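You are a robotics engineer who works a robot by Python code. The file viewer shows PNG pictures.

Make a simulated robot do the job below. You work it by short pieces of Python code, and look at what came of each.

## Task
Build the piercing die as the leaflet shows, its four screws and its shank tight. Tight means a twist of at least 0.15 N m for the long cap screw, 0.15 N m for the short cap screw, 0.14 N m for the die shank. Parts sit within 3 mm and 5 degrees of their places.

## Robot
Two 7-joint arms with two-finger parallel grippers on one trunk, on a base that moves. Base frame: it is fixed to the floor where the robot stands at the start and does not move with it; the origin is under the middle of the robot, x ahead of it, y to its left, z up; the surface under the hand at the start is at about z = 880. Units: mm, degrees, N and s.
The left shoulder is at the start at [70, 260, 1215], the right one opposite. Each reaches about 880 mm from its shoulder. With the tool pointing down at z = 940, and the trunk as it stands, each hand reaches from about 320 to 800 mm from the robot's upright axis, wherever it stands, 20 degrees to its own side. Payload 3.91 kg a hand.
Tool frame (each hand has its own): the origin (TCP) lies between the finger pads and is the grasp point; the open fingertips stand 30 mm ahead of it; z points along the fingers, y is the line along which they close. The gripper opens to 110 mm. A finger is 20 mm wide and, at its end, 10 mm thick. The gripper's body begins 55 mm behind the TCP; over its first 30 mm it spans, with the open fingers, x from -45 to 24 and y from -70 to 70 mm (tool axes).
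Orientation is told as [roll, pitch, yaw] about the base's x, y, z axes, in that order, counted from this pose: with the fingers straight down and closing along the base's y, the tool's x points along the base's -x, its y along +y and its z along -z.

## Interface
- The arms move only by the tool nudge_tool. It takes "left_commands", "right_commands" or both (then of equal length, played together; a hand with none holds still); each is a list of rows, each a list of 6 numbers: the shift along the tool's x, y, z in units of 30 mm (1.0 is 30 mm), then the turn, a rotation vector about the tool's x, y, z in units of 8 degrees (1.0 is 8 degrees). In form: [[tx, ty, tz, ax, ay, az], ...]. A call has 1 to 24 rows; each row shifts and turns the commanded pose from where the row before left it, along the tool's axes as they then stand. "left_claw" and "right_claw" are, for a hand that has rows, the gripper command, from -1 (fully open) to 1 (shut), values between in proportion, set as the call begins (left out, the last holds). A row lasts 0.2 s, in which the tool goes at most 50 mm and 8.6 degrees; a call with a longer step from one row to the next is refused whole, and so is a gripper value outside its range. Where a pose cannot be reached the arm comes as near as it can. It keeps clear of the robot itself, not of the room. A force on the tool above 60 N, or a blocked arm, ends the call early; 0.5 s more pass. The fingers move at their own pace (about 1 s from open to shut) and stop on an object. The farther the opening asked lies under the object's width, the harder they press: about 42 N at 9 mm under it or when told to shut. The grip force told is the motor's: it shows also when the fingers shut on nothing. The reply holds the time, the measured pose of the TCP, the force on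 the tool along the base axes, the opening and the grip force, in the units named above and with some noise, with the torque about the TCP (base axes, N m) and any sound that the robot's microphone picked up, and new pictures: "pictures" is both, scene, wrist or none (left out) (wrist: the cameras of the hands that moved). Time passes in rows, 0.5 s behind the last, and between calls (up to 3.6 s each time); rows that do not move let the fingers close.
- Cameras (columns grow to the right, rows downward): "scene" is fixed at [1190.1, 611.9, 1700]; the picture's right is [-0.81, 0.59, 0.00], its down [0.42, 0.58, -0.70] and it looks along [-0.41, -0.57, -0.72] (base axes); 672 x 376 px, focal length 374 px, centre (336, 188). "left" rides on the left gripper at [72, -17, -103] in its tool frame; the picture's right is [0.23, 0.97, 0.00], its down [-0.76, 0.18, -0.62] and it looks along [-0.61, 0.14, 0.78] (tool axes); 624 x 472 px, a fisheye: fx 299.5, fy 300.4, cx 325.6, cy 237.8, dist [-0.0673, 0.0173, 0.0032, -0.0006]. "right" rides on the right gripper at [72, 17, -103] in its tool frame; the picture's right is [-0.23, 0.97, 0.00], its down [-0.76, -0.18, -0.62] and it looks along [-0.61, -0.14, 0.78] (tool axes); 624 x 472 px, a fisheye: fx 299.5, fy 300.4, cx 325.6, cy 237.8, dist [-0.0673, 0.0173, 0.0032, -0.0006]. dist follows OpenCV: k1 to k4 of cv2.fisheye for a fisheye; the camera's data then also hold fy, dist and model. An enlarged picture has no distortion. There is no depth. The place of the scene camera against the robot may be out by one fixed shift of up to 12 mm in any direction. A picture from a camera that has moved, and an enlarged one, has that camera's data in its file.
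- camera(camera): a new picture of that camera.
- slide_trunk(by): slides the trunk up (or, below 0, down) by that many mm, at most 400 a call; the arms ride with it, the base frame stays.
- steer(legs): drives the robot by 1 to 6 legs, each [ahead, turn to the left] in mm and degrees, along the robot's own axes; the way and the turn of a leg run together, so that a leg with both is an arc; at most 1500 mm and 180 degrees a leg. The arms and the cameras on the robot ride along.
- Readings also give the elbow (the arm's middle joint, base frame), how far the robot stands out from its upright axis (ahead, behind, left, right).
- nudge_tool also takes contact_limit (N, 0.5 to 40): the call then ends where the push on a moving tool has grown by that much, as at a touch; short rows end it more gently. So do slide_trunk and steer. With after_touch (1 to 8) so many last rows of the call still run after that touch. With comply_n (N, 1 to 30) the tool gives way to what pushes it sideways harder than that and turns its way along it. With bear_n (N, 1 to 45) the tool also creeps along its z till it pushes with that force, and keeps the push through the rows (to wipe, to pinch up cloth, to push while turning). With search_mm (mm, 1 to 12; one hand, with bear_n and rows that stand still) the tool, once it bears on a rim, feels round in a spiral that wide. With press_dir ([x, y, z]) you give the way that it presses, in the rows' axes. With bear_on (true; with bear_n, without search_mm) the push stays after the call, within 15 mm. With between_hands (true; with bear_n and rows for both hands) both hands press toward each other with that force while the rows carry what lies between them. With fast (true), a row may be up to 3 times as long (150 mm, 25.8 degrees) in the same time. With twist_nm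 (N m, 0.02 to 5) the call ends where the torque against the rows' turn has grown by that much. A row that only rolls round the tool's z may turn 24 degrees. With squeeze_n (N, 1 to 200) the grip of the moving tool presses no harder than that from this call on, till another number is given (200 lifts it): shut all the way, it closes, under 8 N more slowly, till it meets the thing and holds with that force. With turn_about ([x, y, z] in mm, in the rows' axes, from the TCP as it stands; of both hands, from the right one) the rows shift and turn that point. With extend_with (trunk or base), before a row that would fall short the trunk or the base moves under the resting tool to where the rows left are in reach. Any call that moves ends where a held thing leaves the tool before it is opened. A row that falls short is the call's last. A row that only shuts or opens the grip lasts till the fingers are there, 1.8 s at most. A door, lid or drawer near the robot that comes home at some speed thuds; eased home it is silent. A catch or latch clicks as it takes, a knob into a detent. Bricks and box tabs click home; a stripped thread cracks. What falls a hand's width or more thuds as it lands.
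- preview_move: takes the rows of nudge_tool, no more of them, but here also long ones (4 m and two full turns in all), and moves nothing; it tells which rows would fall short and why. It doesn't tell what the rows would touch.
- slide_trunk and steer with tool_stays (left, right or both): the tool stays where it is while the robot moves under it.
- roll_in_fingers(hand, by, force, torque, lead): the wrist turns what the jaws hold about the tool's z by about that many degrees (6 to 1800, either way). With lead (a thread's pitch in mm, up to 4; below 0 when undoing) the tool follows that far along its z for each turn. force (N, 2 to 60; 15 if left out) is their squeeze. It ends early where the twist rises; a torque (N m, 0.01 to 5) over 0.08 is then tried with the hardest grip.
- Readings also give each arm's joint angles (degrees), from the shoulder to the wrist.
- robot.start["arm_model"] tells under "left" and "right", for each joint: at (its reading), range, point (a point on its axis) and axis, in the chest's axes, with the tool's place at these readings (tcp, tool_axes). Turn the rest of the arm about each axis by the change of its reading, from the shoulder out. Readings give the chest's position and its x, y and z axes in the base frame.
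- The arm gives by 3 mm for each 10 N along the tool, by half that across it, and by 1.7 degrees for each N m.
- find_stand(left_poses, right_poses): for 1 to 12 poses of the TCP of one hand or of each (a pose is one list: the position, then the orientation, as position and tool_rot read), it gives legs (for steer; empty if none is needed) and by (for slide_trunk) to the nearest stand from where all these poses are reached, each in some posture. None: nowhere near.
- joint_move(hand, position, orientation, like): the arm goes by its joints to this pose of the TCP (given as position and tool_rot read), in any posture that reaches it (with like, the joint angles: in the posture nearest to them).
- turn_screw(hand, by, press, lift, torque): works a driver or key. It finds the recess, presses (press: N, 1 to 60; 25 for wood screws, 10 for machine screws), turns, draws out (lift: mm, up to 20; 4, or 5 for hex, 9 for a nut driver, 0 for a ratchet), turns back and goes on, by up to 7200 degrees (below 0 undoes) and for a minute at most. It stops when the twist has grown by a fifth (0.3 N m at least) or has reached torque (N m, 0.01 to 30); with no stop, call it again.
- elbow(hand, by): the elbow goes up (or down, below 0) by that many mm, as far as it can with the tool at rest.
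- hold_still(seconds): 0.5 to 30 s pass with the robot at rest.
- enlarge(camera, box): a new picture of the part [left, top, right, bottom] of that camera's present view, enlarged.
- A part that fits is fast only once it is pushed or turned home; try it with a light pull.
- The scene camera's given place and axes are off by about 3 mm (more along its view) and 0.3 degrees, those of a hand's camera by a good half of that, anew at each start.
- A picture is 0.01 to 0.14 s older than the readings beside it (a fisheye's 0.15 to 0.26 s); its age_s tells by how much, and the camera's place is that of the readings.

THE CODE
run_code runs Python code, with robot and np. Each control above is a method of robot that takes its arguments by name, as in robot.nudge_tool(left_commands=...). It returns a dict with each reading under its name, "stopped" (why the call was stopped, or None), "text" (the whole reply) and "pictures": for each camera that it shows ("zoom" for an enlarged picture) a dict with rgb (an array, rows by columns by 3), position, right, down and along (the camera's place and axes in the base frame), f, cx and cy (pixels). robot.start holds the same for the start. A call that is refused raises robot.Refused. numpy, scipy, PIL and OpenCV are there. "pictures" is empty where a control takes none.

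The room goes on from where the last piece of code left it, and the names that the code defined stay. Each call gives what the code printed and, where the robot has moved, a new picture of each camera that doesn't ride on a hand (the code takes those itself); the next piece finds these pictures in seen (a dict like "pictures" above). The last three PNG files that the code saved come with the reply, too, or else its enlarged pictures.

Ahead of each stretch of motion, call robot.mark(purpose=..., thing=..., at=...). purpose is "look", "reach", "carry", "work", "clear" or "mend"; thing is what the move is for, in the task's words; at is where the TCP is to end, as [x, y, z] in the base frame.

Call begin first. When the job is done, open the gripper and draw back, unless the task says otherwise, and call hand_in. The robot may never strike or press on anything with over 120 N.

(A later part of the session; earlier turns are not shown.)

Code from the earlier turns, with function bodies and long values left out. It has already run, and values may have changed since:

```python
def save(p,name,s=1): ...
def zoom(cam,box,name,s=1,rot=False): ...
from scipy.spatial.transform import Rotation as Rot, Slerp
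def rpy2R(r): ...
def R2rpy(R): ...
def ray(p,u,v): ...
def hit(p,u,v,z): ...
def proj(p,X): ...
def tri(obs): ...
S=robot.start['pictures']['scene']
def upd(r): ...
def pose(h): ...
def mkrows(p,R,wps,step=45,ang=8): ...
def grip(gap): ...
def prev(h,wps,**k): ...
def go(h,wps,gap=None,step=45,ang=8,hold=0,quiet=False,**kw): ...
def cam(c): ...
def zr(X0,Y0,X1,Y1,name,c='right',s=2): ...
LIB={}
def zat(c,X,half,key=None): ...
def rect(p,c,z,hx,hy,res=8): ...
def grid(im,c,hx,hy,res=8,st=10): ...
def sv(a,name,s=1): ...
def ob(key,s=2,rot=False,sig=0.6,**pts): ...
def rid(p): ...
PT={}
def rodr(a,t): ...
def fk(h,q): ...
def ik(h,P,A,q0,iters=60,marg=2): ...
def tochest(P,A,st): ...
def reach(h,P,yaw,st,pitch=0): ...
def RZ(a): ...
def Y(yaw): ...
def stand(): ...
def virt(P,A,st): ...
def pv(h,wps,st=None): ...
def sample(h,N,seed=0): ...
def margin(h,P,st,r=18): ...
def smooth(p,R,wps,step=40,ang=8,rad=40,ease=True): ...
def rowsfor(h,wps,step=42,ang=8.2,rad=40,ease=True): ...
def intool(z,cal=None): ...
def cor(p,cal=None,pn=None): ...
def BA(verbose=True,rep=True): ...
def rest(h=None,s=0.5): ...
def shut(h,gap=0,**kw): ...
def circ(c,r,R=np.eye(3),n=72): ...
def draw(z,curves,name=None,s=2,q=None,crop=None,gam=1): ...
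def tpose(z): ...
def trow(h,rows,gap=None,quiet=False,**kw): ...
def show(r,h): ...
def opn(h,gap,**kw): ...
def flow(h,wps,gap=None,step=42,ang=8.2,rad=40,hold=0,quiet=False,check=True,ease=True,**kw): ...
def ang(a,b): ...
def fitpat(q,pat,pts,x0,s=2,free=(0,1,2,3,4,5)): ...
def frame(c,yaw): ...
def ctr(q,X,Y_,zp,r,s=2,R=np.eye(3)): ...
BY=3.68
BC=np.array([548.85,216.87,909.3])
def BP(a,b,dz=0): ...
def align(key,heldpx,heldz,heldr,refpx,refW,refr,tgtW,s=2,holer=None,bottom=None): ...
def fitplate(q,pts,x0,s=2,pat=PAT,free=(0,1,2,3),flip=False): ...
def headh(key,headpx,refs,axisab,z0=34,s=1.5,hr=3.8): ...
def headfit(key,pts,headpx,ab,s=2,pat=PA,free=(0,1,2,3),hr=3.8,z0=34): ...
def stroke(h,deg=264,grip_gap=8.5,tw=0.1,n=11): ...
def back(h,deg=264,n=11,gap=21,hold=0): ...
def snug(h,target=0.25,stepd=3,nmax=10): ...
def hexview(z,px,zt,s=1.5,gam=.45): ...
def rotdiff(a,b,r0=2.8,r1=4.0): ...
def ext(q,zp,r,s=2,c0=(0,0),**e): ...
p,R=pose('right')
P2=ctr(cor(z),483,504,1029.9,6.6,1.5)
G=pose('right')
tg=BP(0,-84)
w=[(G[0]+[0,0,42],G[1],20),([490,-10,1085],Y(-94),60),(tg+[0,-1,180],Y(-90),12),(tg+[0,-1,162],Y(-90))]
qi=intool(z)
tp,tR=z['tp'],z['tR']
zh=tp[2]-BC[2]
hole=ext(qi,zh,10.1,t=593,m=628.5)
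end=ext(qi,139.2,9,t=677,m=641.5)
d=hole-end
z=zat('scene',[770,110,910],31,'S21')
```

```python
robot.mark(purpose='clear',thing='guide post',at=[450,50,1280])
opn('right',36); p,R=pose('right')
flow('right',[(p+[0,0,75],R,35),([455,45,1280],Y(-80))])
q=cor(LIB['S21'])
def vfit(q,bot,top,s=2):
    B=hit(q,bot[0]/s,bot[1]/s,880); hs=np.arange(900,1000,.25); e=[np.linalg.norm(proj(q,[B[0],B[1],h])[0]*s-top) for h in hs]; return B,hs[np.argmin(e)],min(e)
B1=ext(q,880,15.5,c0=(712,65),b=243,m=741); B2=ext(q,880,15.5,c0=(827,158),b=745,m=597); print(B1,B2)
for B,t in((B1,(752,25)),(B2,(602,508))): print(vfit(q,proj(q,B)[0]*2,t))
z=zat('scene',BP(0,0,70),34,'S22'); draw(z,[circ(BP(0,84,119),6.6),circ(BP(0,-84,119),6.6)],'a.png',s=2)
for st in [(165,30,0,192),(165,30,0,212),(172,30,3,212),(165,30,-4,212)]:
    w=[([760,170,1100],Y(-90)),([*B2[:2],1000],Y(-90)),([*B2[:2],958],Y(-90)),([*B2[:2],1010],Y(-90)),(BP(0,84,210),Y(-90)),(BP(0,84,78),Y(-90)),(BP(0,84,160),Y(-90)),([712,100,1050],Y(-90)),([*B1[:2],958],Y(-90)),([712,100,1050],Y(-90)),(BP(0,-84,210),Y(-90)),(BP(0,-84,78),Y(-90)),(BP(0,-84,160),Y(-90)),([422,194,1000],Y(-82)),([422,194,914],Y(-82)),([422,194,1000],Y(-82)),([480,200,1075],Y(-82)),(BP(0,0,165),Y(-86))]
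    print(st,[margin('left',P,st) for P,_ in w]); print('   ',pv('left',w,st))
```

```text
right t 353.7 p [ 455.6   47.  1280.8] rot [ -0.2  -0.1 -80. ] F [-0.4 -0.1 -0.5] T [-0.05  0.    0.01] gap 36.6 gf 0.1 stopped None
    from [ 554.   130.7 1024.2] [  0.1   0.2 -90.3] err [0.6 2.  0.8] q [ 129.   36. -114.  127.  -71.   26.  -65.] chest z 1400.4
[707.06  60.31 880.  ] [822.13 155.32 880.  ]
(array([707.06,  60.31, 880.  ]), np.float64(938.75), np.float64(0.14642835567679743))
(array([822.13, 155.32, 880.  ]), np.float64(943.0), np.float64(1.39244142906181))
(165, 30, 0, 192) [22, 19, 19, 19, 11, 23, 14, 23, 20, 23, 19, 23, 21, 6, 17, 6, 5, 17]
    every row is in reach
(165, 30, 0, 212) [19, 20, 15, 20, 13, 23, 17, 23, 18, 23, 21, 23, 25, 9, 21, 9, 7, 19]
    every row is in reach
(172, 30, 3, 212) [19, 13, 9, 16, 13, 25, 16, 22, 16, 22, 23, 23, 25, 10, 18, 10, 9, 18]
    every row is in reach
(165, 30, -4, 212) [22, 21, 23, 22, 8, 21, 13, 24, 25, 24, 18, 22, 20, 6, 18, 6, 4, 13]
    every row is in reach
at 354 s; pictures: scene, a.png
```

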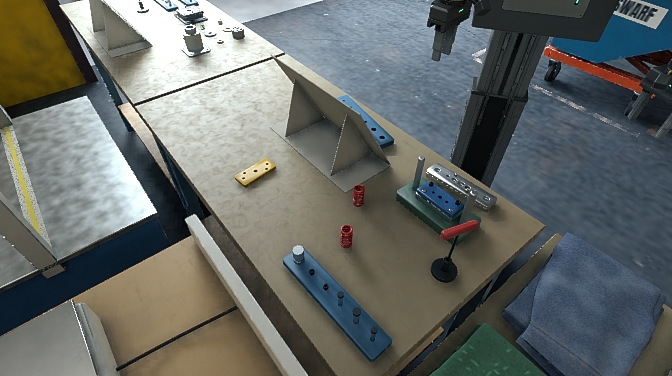

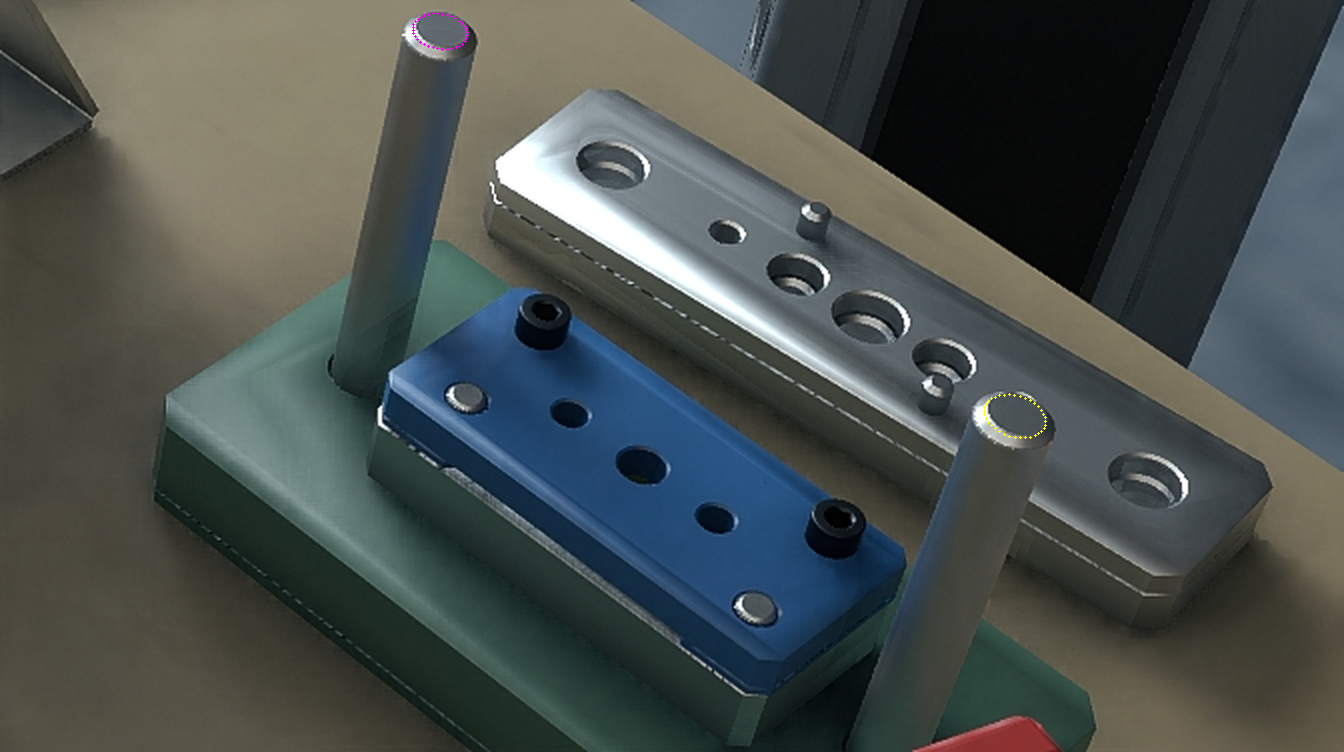

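```python
robot.mark(purpose='reach',thing='spring',at=[B2[0],B2[1],957])
r=upd(robot.steer(legs=[[0,-14],[203,-22.5]])); show(r,'left'); print(r['robot x, y, heading'],r['chest position'])
ysp=-200
flow('left',[([B2[0]-10,B2[1]+5,1070],Y(ysp),60),([B2[0],B2[1],992],Y(ysp))],gap=50,hold=2)
z=zat('left',[*B2[:2],925],70,'L16'); draw(z,[circ([*B2[:2],942],15.5),circ(B2,15.5)],'a.png',s=1.5)
```

```text
left t 356.8 p [ 595.6  293.6 1181.7] rot [ -0.2   0.2 124.3] F [ 0.1 -0.3  0.4] T [0.   0.   0.02] gap 67.9 gf 0.0 stopped None
[167.8, 31.1, -0.2] [169.6, 29.3, 1400.1]
left t 359.5 p [821.5 154.5 991.3] rot [ -0.1   0.  159.9] F [0.25 0.09 0.21] T [-0.03  0.07 -0.01] gap 49.7 gf 0.0 stopped None
    from [ 595.6  293.6 1181.7] [ -0.2   0.2 124.3] err [-0.63 -0.82 -0.7 ] q [  85.   -3. -128.   40.  -60.   24.  -59.] chest z 1400.9
at 360 s; pictures: scene, a.png
```

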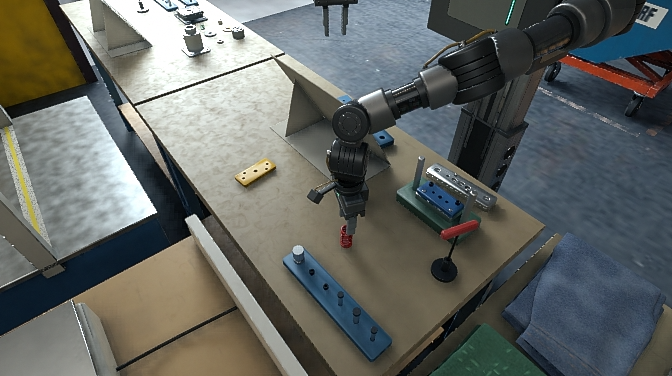

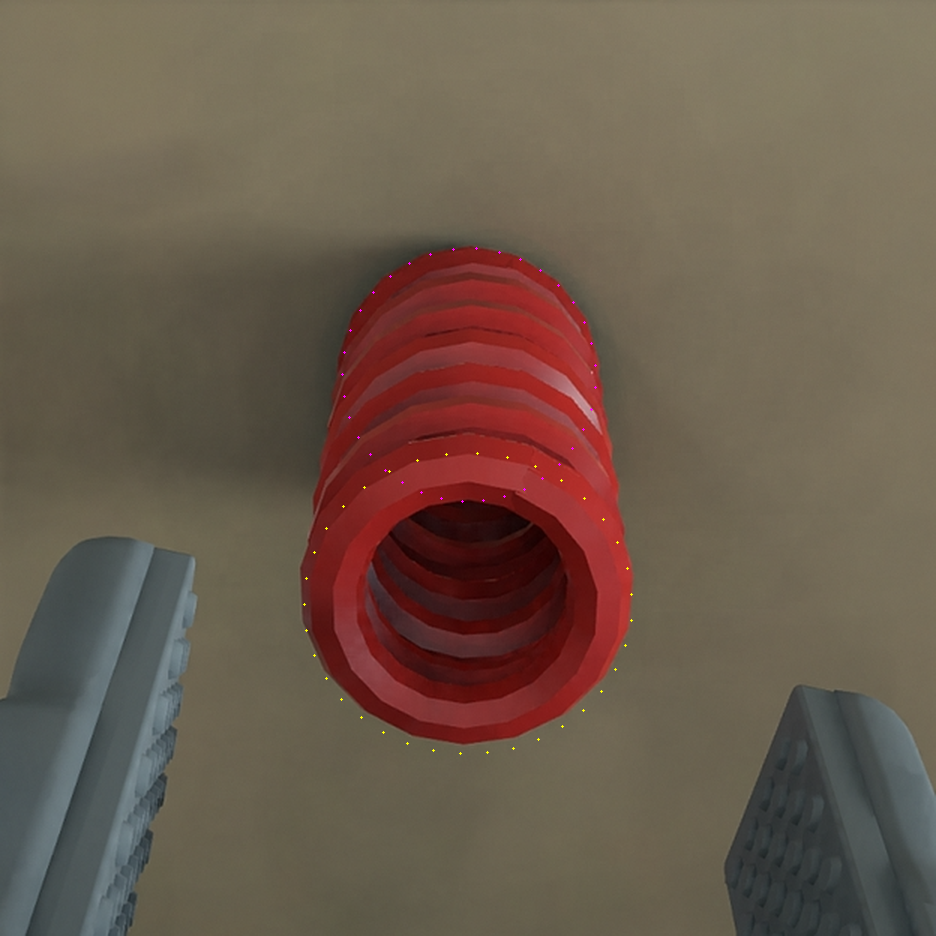

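```python
flow('left',[([B2[0],B2[1],975],Y(ysp)),([B2[0],B2[1],955],Y(ysp))],step=13,hold=1)
r=shut('left'); G=pose('left'); zb=G[0][2]-880
tg=BP(0,84,119)
robot.mark(purpose='carry',thing='spring',at=list(BP(0,84,zb)))
w=[(G[0]+[0,0,70],G[1],40),([650,225,1128],Y(ysp),50),(tg+[0,0,zb+24],Y(ysp),10),(tg+[0,0,zb+12],Y(ysp))]
flow('left',w,step=36,hold=2)
z=zat('left',tg,65,'L17'); tp,tR=pose('left'); draw(z,[circ(tg,6.6),circ(tp+tR@[0,0,zb-2],15.5,tR)],'a.png',s=1.5)
z=zat('scene',tg+[0,0,15],31,'S23'); draw(z,[circ(tg,6.6),circ(tp+tR@[0,0,zb-2],15.5,tR)],'b.png',s=4,crop=(1050,450,1650,1000))
```

```text
left t 360.9 p [822.4 156.9 954.1] rot [ -0.1   0.  159.9] F [-0.4 -0.7  0.5] T [ 0.   -0.02  0.03] gap 49.7 gf 0.0 stopped None
    from [821.5 154.5 991.3] [ -0.1   0.  159.9] err [ 0.27  1.58 -0.9 ] q [  80.   -6. -133.   31.  -56.   28.  -60.] chest z 1400.9
left t 361.7 p [822.1 157.1 953.8] rot [ -0.1   0.  159.9] F [-0.07 -0.03  0.11] T [ 0.   -0.02  0.06] gap 30.5 gf 42.1 stopped None
left t 364.8 p [ 544.5  297.6 1116.4] rot [  0.2  -0.2 160.3] F [-0.44  0.46 -2.36] T [-0.02  0.    0.  ] gap 30.5 gf 42.3 stopped None
    from [822.1 157.1 953.8] [ -0.1   0.  159.9] err [ 1.04 -3.1   2.3 ] q [ 106.   41. -118.  137.  -69.   -4.  -17.] chest z 1397.6
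at 365 s; pictures: scene, a.png, b.png
```

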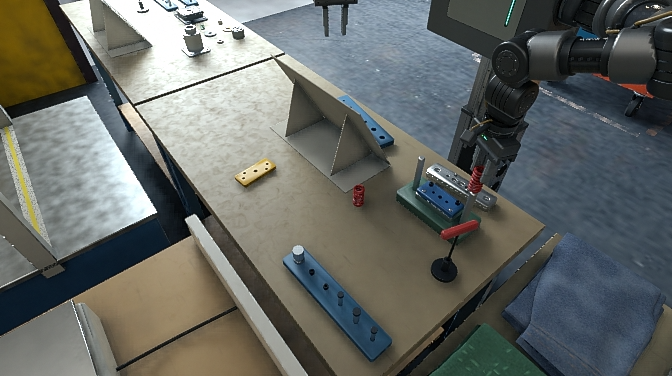

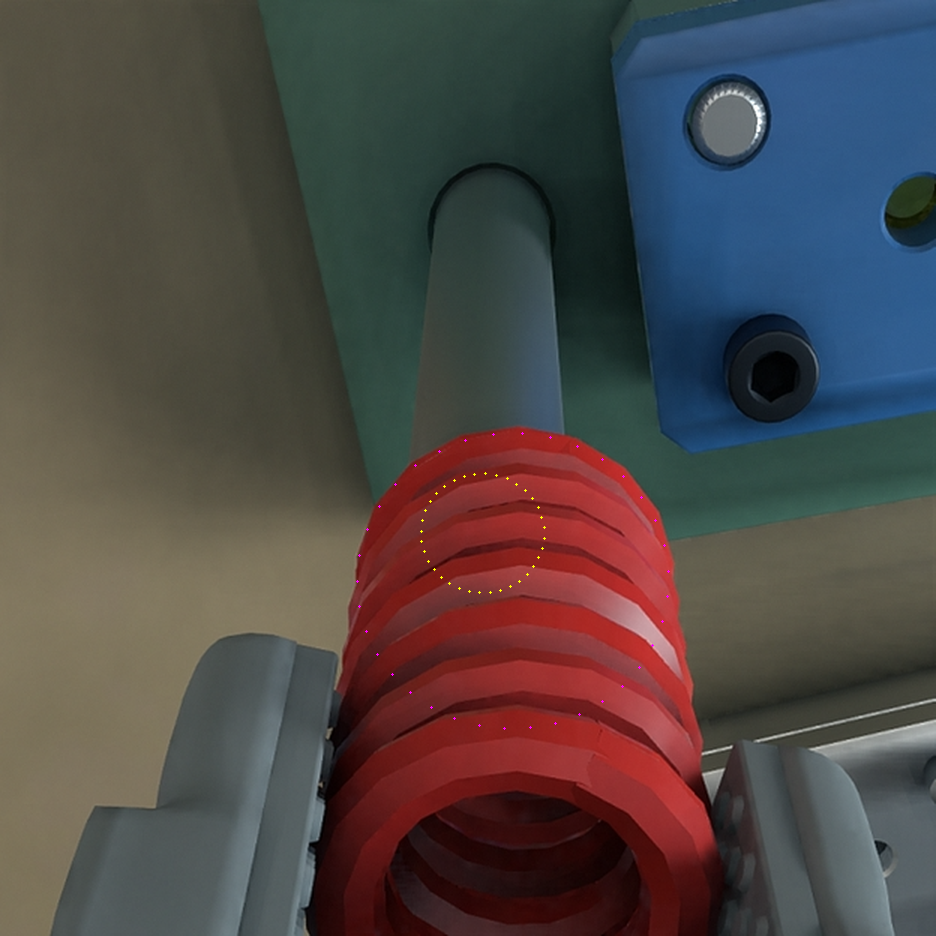

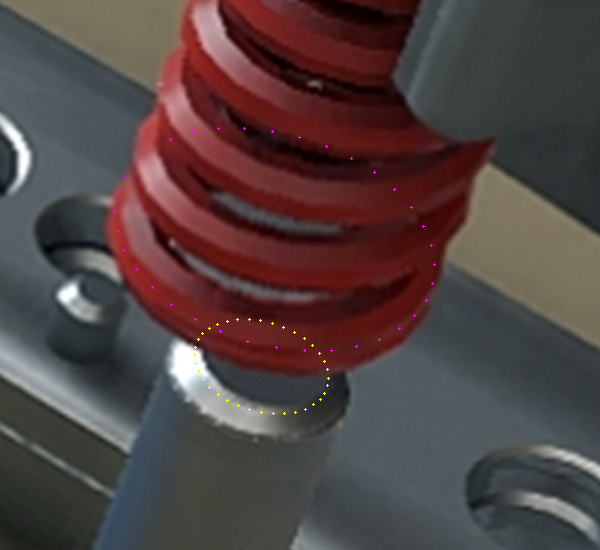

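```python
z=LIB['L17']; qi=intool(z); tp,tR=z['tp'],z['tR']; zh=tp[2]-BC[2]
hole=ext(qi,zh,10.1,s=1.5,t=162,m=492); end=ext(qi,zb-1.5,15.5,s=1.5,t=427,m=514); pred=tR.T@(BP(0,84)-tp); print(hole,end,pred)
post=hole+tR.T@[0,0,119]; d=post-end; print(d)
robot.mark(purpose='work',thing='spring',at=list(BP(0,84,zb)))
r=trow('left',[[d[0]/2,d[1]/2,4]]*2+[[0,0,4]]*4,contact_limit=6)
if not r['stopped']:
    r=trow('left',[[0,0,8]]+[[0,0,14]]*6+[[0,0,6]],quiet=False)
    if not r['stopped']: r=trow('left',[[0,0,3]]*7,contact_limit=6)
```

```text
[ -0.82  -2.76 207.1 ] [ 0.45  0.   72.3 ] [ -1.3   -3.29 207.1 ]
[-1.68 -2.35 15.8 ]
left t 366.4 p [ 542.9  301.3 1092.4] rot [  0.2  -0.2 160.3] F [ 0.7  0.2 -1.2] T [0.04 0.   0.  ] gap 30.5 gf 42.3 stopped None
left t 368.3 p [544.2 301.3 994.5] rot [  0.3  -0.2 160.3] F [ 0.  -0.3 -1.2] T [0.01 0.   0.  ] gap 30.5 gf 42.1 stopped None
left t 369.9 p [543.4 301.8 985.5] rot [  0.2  -0.2 160.3] F [ 1.   0.1 -1.1] T [ 0.02 -0.01  0.  ] gap 30.7 gf 41.7 stopped stopped in row 5 (left hand): the force on the tool changed by as much as was asked; the commanded pose now lies on the row's line, as far along as the tool got
    stopped in row 5 (left hand): the force on the tool changed by as much as was asked; the commanded pose now lies on the row's line, as far along as the tool got
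at 370 s; pictures: scene
```

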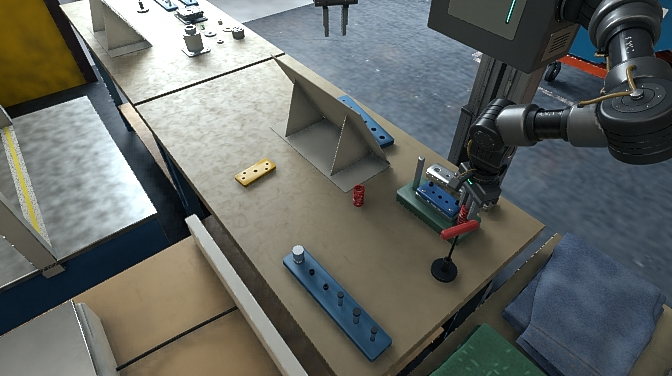

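```python
robot.mark(purpose='clear',thing='spring',at=[543,302,1075])
opn('left',50); p,R=pose('left')
Rt=Y(-262)@Rot.from_euler('y',12,degrees=True).as_matrix()
gp=np.array([B1[0],B1[1],933.]); TG=gp-Rt@[0,0,22]; print(TG)
robot.mark(purpose='reach',thing='spring',at=list(TG))
w=[(p+[0,0,92],R,25),([680,170,1075],Y(-250)@Rot.from_euler('y',10,degrees=True).as_matrix(),50),(TG+[0,12,60],Rt,20),(TG+[0,0,40],Rt)]
flow('left',w,hold=2)
z=zat('left',[*B1[:2],925],70,'L18'); draw(z,[circ([*B1[:2],940],15.5),circ(B1,15.5)],'a.png',s=1.5)
z=zat('scene',[690,40,1080],50,'S24'); sv(z['rgb'],'b.png',1.5)
```

```text
[706.42  64.84 954.52]
left t 374.0 p [706.7  65.1 995.8] rot [-0.2 11.9 97.9] F [ 0.35 -0.09 -0.68] T [-0.02  0.02 -0.03] gap 49.6 gf 0.0 stopped None
    from [542.7 301.  984.3] [  0.2  -0.2 160.3] err [0.28 0.26 1.28] q [  86.    8. -116.   82.  -51.    0.  -97.] chest z 1404.4
at 374 s; pictures: scene, a.png, b.png
```

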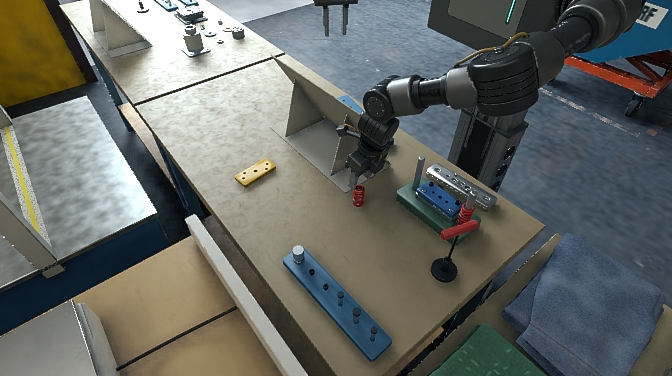

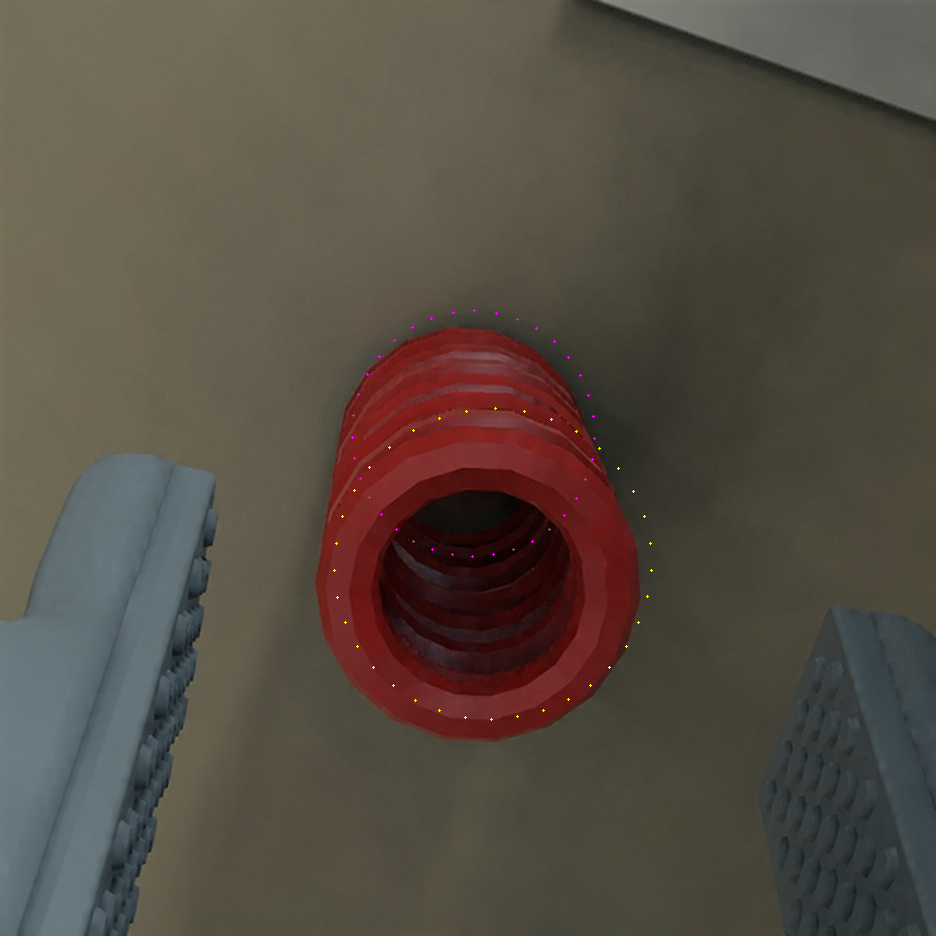

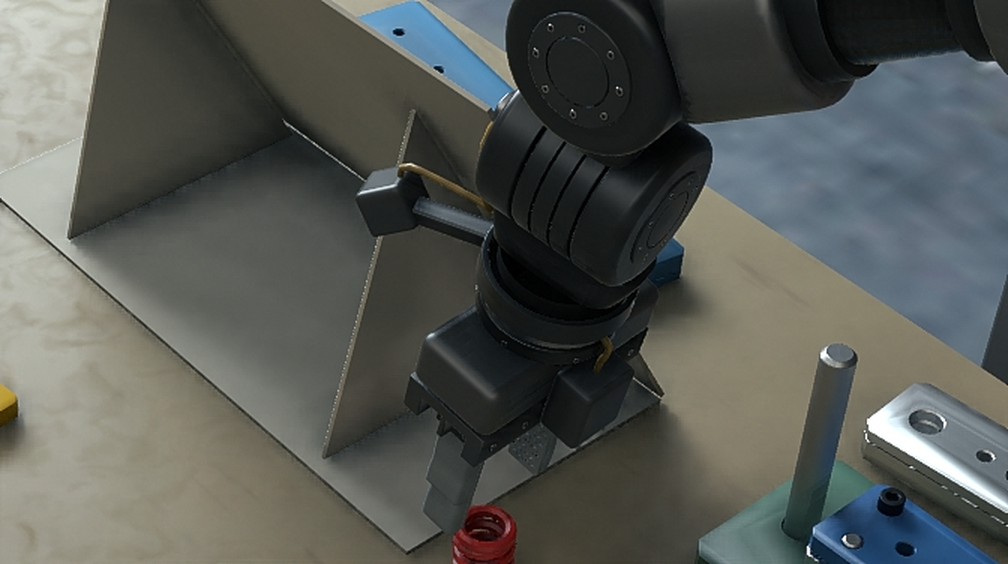

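```python
z=LIB['L18']; s1=ctr(cor(z),478,582,939.5,15.5,1.5); print(s1)
TG=np.array([s1[0],s1[1],932.])-Rt@[0,0,22]
flow('left',[(TG+[0,0,20],Rt),(TG,Rt)],step=13,hold=1)
r=shut('left'); G=pose('left'); 
sb=G[1].T@(np.array([TG[0],TG[1],0])+(Rt@[0,0,22])*[1,1,0]+[0,0,880]-G[0]); print('spring bottom in tool',sb)
tg=BP(0,-84,119)
robot.mark(purpose='carry',thing='spring',at=list(BP(0,-84)-Rt@sb))
H=tg-Rt@sb
w=[(G[0]+[0,25,60],G[1],30),([640,135,1125],Rt,50),(H+[0,0,24],Rt,10),(H+[0,0,13],Rt)]
flow('left',w,step=36,hold=2)
z=zat('left',tg,65,'L19'); tp,tR=pose('left'); cs=[circ(tg,6.6),circ(tp+tR@sb+[0,0,1.5],15.5),circ(BP(0,-84),10.1)]; draw(z,cs,'a.png',s=1.5)
z=zat('scene',tg+[0,0,15],31,'S25'); draw(z,cs,'b.png',s=4,crop=(1050,450,1650,1000))
```

```text
[707.73  62.62 939.5 ]
left t 375.2 p [706.9  66.5 953. ] rot [ 0.1 12.3 97.9] F [-0.1 -0.4 -0.2] T [ 0.01 -0.01  0.01] gap 49.6 gf 0.1 stopped None
    from [706.7  65.1 995.8] [-0.2 11.9 97.9] err [-0.2  -0.65 -0.52] q [  81.    7. -118.   77.  -48.    0. -100.] chest z 1404.4
left t 376.2 p [706.6  66.8 953.1] rot [ 0.  12.3 97.9] F [-0.18 -0.06  0.67] T [ 0.04 -0.02 -0.02] gap 30.8 gf 42.0 stopped None
spring bottom in tool [-11.38  -0.55  72.34]
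left t 378.5 p [ 552.9  136.2 1112.6] rot [ 0.2 12.  98.1] F [-0.12 -0.16 -1.5 ] T [-0.01  0.    0.  ] gap 30.8 gf 42.3 stopped None
    from [706.6  66.8 953.1] [ 0.  12.3 97.9] err [-0.25 -0.64 -1.82] q [ 100.   22. -111.  131.  -60.  -10.  -66.] chest z 1405.2
at 379 s; pictures: scene, a.png, b.png
```

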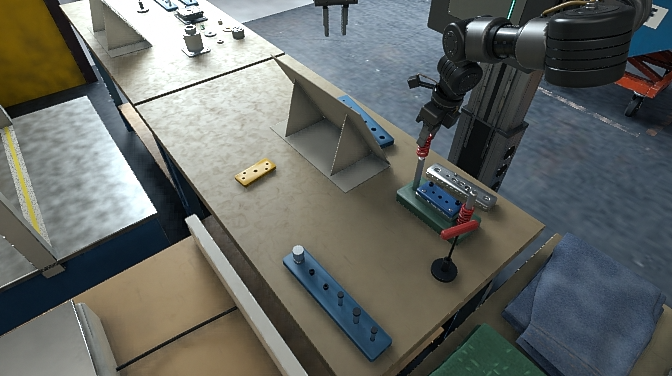

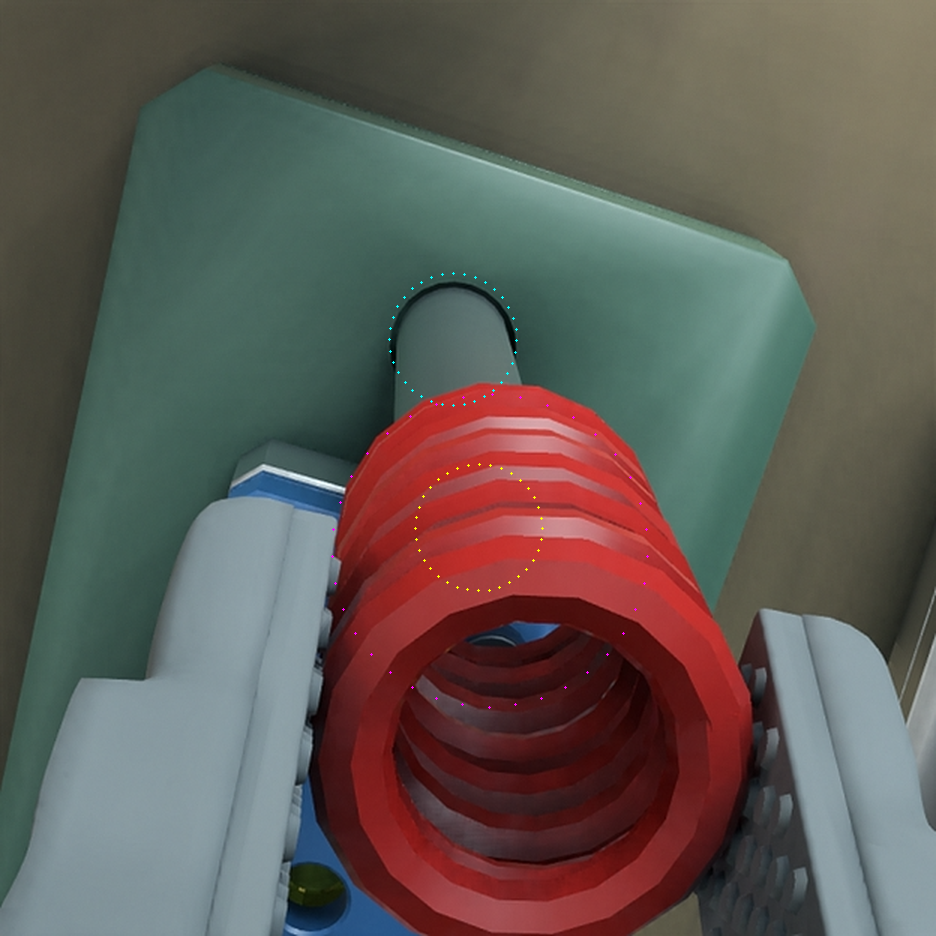

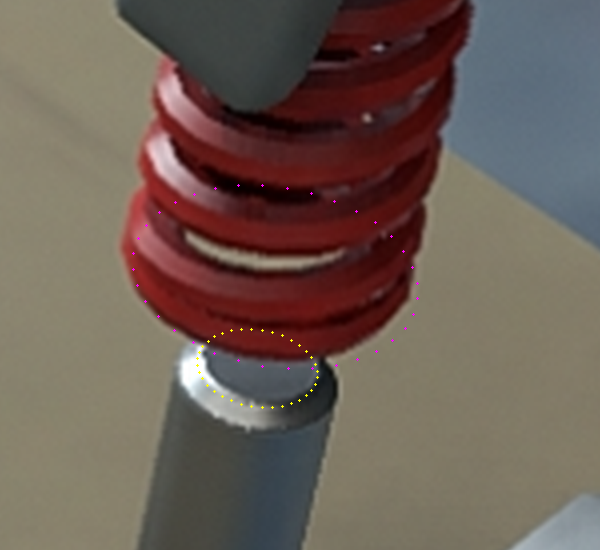

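```python
z=LIB['L19']; q=cor(z); tp,tR=z['tp'],z['tR']; sbw=tp+tR@sb
hole=ext(q,BC[2],10.1,s=1.5,c0=tg[:2],t=282,m=453.5); end=ext(q,sbw[2]+1.5,15.5,s=1.5,c0=tg[:2],t=383,m=496); print(hole,end,tg,sbw)
d=(hole-end)*[1,1,0]; print(d)
def wrow(h,rows,**kw):
    R=pose(h)[1]; return trow(h,[R.T@np.array(r,float) for r in rows],**kw)
robot.mark(purpose='work',thing='spring',at=list(BP(0,-84)-Rt@sb))
r=wrow('left',[d/2+[0,0,-4]]*2+[[0,0,-4]]*4,contact_limit=6)
if not r['stopped']:
    r=wrow('left',[[0,0,-8]]+[[0,0,-14]]*6+[[0,0,-5]])
    if not r['stopped']: r=wrow('left',[[0,0,-3]]*7,contact_limit=6)
print((pose('left')[0]+pose('left')[1]@sb))
```

```text
[553.77 134.24 909.3 ] [ 553.57  131.15 1040.98] [ 554.24  133.04 1028.3 ] [ 553.74  132.37 1039.48]
[ 0.2   3.09 -0.  ]
left t 380.2 p [ 554.2  138.8 1092.2] rot [ 0.1 12.  98.1] F [ 0.1 -0.1 -2.1] T [ 0.    0.01 -0.01] gap 30.8 gf 42.0 stopped None
left t 382.2 p [553.8 138.4 993.8] rot [ 0.1 12.  98.1] F [ 0.   0.  -2.1] T [0.01 0.02 0.02] gap 30.8 gf 42.5 stopped None
left t 383.9 p [553.1 138.3 982.6] rot [ 0.2 12.  98.1] F [ 0.2 -0.4 -1.5] T [ 0.02 -0.02  0.  ] gap 30.8 gf 41.9 stopped stopped in row 6 (left hand): the force on the tool changed by as much as was asked; the commanded pose now lies on the row's line, as far along as the tool got
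    stopped in row 6 (left hand): the force on the tool changed by as much as was asked; the commanded pose now lies on the row's line, as far along as the tool got
[553.94 134.47 909.48]
at 384 s; pictures: scene
```

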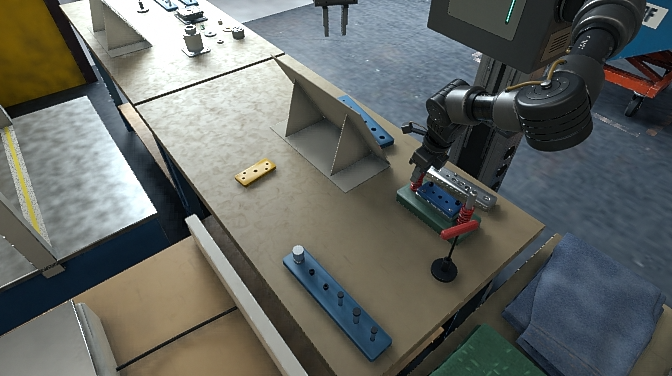

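```python
robot.mark(purpose='clear',thing='spring',at=[553,140,1080])
opn('left',50); p,R=pose('left')
flow('left',[(p+[0,0,100],Y(-268)@Rot.from_euler('y',6,degrees=True).as_matrix())],gap=78)
TC=np.array(PT['tC']); print({n:PT[n] for n in('tC','tPL','tSL','tSR','tpinL')})
robot.mark(purpose='reach',thing='punch plate',at=[TC[0],TC[1],913])
r=upd(robot.steer(legs=[[0,13]])); show(r,'left'); print(r['robot x, y, heading'])
yt=8.1-270
flow('left',[([TC[0]+12,TC[1],1060],Y(yt),40),([TC[0],TC[1],975],Y(yt))],hold=2)
z=zat('left',TC,150,'L20'); sv(z['rgb'],'a.png',2)
```

```text
left t 386.0 p [ 553.7  138.6 1084. ] rot [ 0.   5.6 91.7] F [0.2 0.  0.2] T [ 0.01 -0.01  0.03] gap 78.0 gf 0.0 stopped None
    from [552.8 138.6 983.2] [ 0.1 12.  98.1] err [0.9 0.  0.8] q [  97.   18. -113.  127.  -64.   -9.  -72.] chest z 1402.6
{'tC': array([422.07, 193.45, 901.12]), 'tPL': array([410.2 , 276.7 , 901.33]), 'tSL': array([415.79, 239.02, 901.56]), 'tSR': array([428.95, 148.23, 901.59]), 'tpinL': array([434.66, 225.25, 909.58])}
left t 387.6 p [ 517.2  225.4 1082.5] rot [  0.    5.7 104.9] F [ 0.3 -0.6 -0.1] T [0.   0.01 0.02] gap 78.0 gf 0.1 stopped None
[168.2, 32.2, 12.8]
left t 389.3 p [423.7 192.7 976.2] rot [ 0.  -0.2 98.2] F [-0.38  0.05 -0.2 ] T [-0.02  0.    0.03] gap 78.0 gf 0.1 stopped None
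    from [ 517.2  225.4 1082.5] [  0.    5.7 104.9] err [ 1.63 -0.75  1.2 ] q [  82.    3. -124.  129.  -68.  -28.  -62.] chest z 1400.5
at 389 s; pictures: scene, a.png
```

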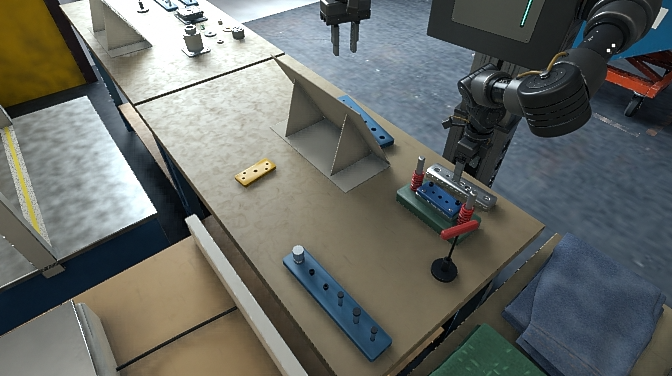

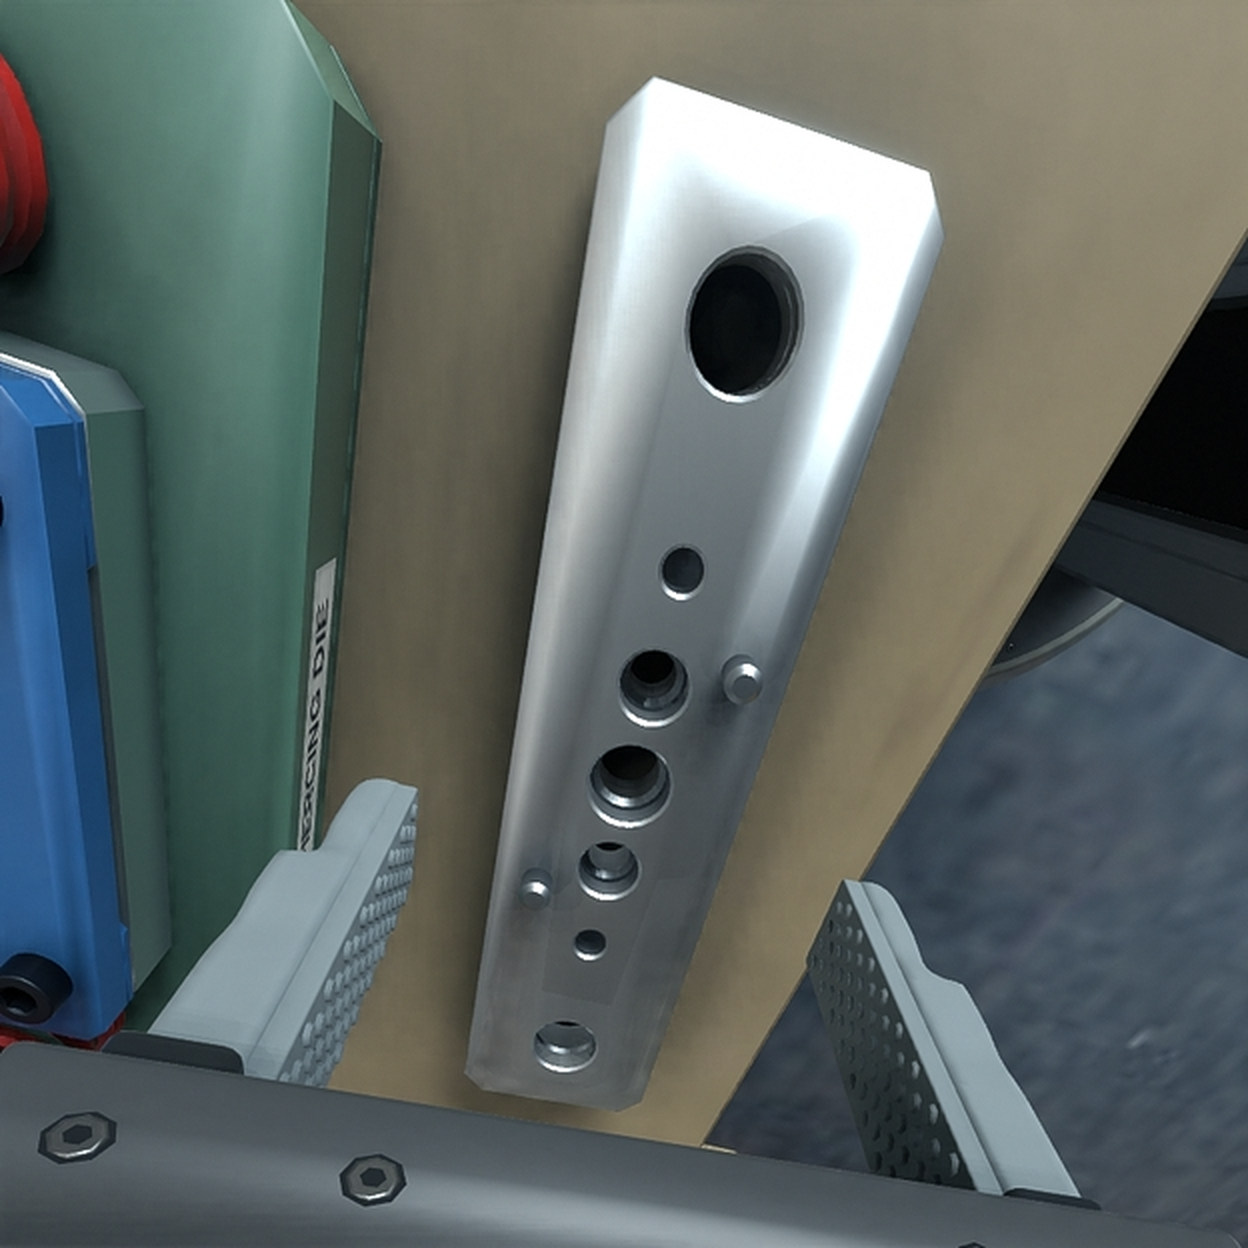

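```python
PT_=dict(PR=(0,-84,10.3),SR=(0,-46,4.8),R=(0,-23,8),C=(0,0,10),L=(0,23,8),SL=(0,46,4.8),PL=(0,84,10.3),pR=(-17,-30,2.3,8.3),pL=(17,30,2.3,8.3))
z=LIB['L20']
x,_,e=fitplate(cor(z),dict(PR=(745,324),SR=(682,572),R=(654.5,687),C=(630,786),L=(608.5,870.5),SL=(590,945),PL=(564.5,1046.5)),[*TC,8.1],pat=PT_); print(x,e)
q=cor(z); print([RZ(x[3]).T@(hit(q,X/2,Y_/2,x[2]+8.3)-x[:3]) for X,Y_ in((742,686),(536,894))],[RZ(x[3]).T@(hit(q,X/2,Y_/2,x[2])-x[:3]) for X,Y_ in((654,77),(607,123),(929,171),(943,236))])
yt=x[3]-270; gz=x[2]+12
flow('left',[([x[0],x[1],945],Y(yt))],step=16,ease=False,quiet=True)
flow('left',[([x[0],x[1],gz],Y(yt))],step=6,hold=1,contact_limit=8,ease=False)
r=shut('left'); rest(); G=pose('left')
z=zat('left',x[:3]+[0,-25,0],150,'L21'); sv(z['rgb'],'a.png',2)
```

```text
[422.63 193.41 901.84   8.26   0.     0.  ] 1.1348413826780188
[array([-16.54, -30.01,   8.3 ]), array([16.79, 28.45,  8.3 ])] [array([  21.87, -107.8 ,    0.  ]), array([  27.61, -101.77,    0.  ]), array([ -21.88, -107.98,    0.  ]), array([ -27.4, -101.8,    0. ])]
left t 391.8 p [423.6 191.7 913.6] rot [ 0.   0.1 98.3] F [ 0.3  0.2 -0.5] T [-0.02 -0.01  0.  ] gap 78.0 gf 0.1 stopped None
    from [420.9 193.3 944.6] [ 0.  -0.2 98.2] err [ 0.97 -1.71 -0.24] q [  73.    5. -126.  119.  -63.  -33.  -73.] chest z 1400.3
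left t 392.9 p [423.1 191.5 912.9] rot [ 0.1  0.1 98.3] F [-0.55  0.01  0.01] T [ 0.31 -0.1   0.09] gap 55.9 gf 42.0 stopped None
at 393 s; pictures: scene, a.png
```

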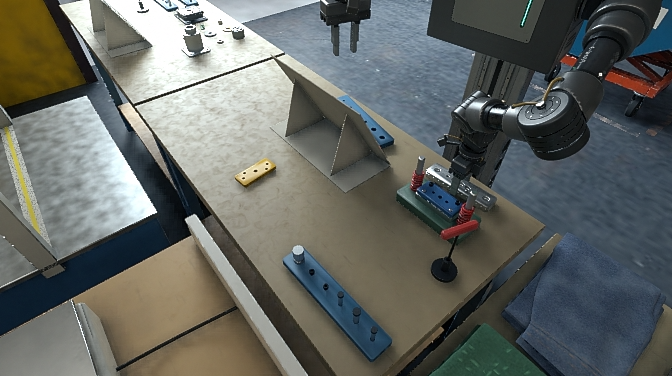

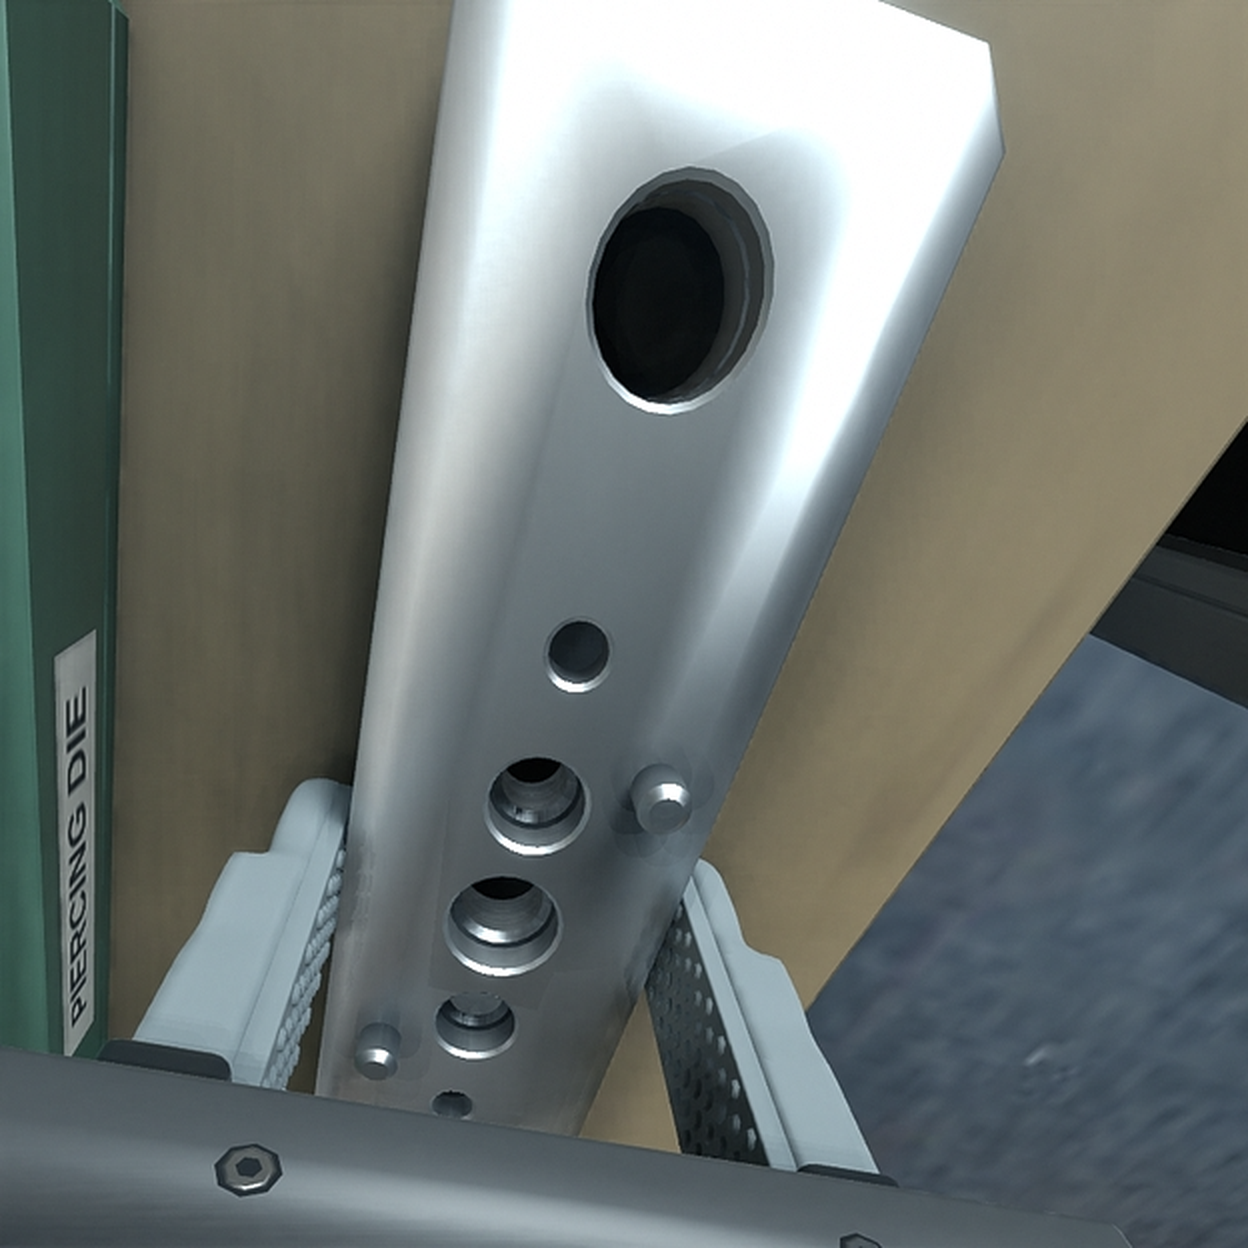

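```python
z=LIB['L21']
xg,Rg,e=fitplate(cor(z),dict(PR=(680,291),SR=(579,655),R=(538,806),C=(503.5,926),L=(475.5,1026),SL=(452.5,1104.5)),x[:4],pat=PT_); print(xg,e,'in tool',z['tR'].T@(xg[:3]-z['tp']))
robot.mark(purpose='carry',thing='punch plate',at=list(BP(0,0,95)))
yp=BY-270
w=[(G[0]+[6,0,60],G[1],30),([455,205,1090],Y(yp),40),(BP(0,0,184),Y(yp),10),(BP(0,0,170),Y(yp))]
flow('left',w,step=28,hold=3)
z=zat('left',BP(0,-35,140),150,'L22'); sv(z['rgb'],'a.png',2)
z=zat('scene',BP(0,0,120),36,'S26'); sv(z['rgb'],'b.png',2)
```

```text
[422.89 193.32 900.37   8.4    0.     0.  ] 2.426349093223962 in tool [-1.85  0.04 12.53]
left t 396.3 p [ 548.6  219.7 1079.6] rot [ 0.2  0.3 93.6] F [ 0.12  0.25 -6.64] T [-0.03 -0.03  0.01] gap 55.9 gf 41.7 stopped None
    from [423.2 191.5 912.9] [ 0.   0.  98.3] err [-0.25  2.83  0.3 ] q [  97.   12. -114.  118.  -67.   -4.  -86.] chest z 1405.1
at 396 s; pictures: scene, a.png, b.png
```

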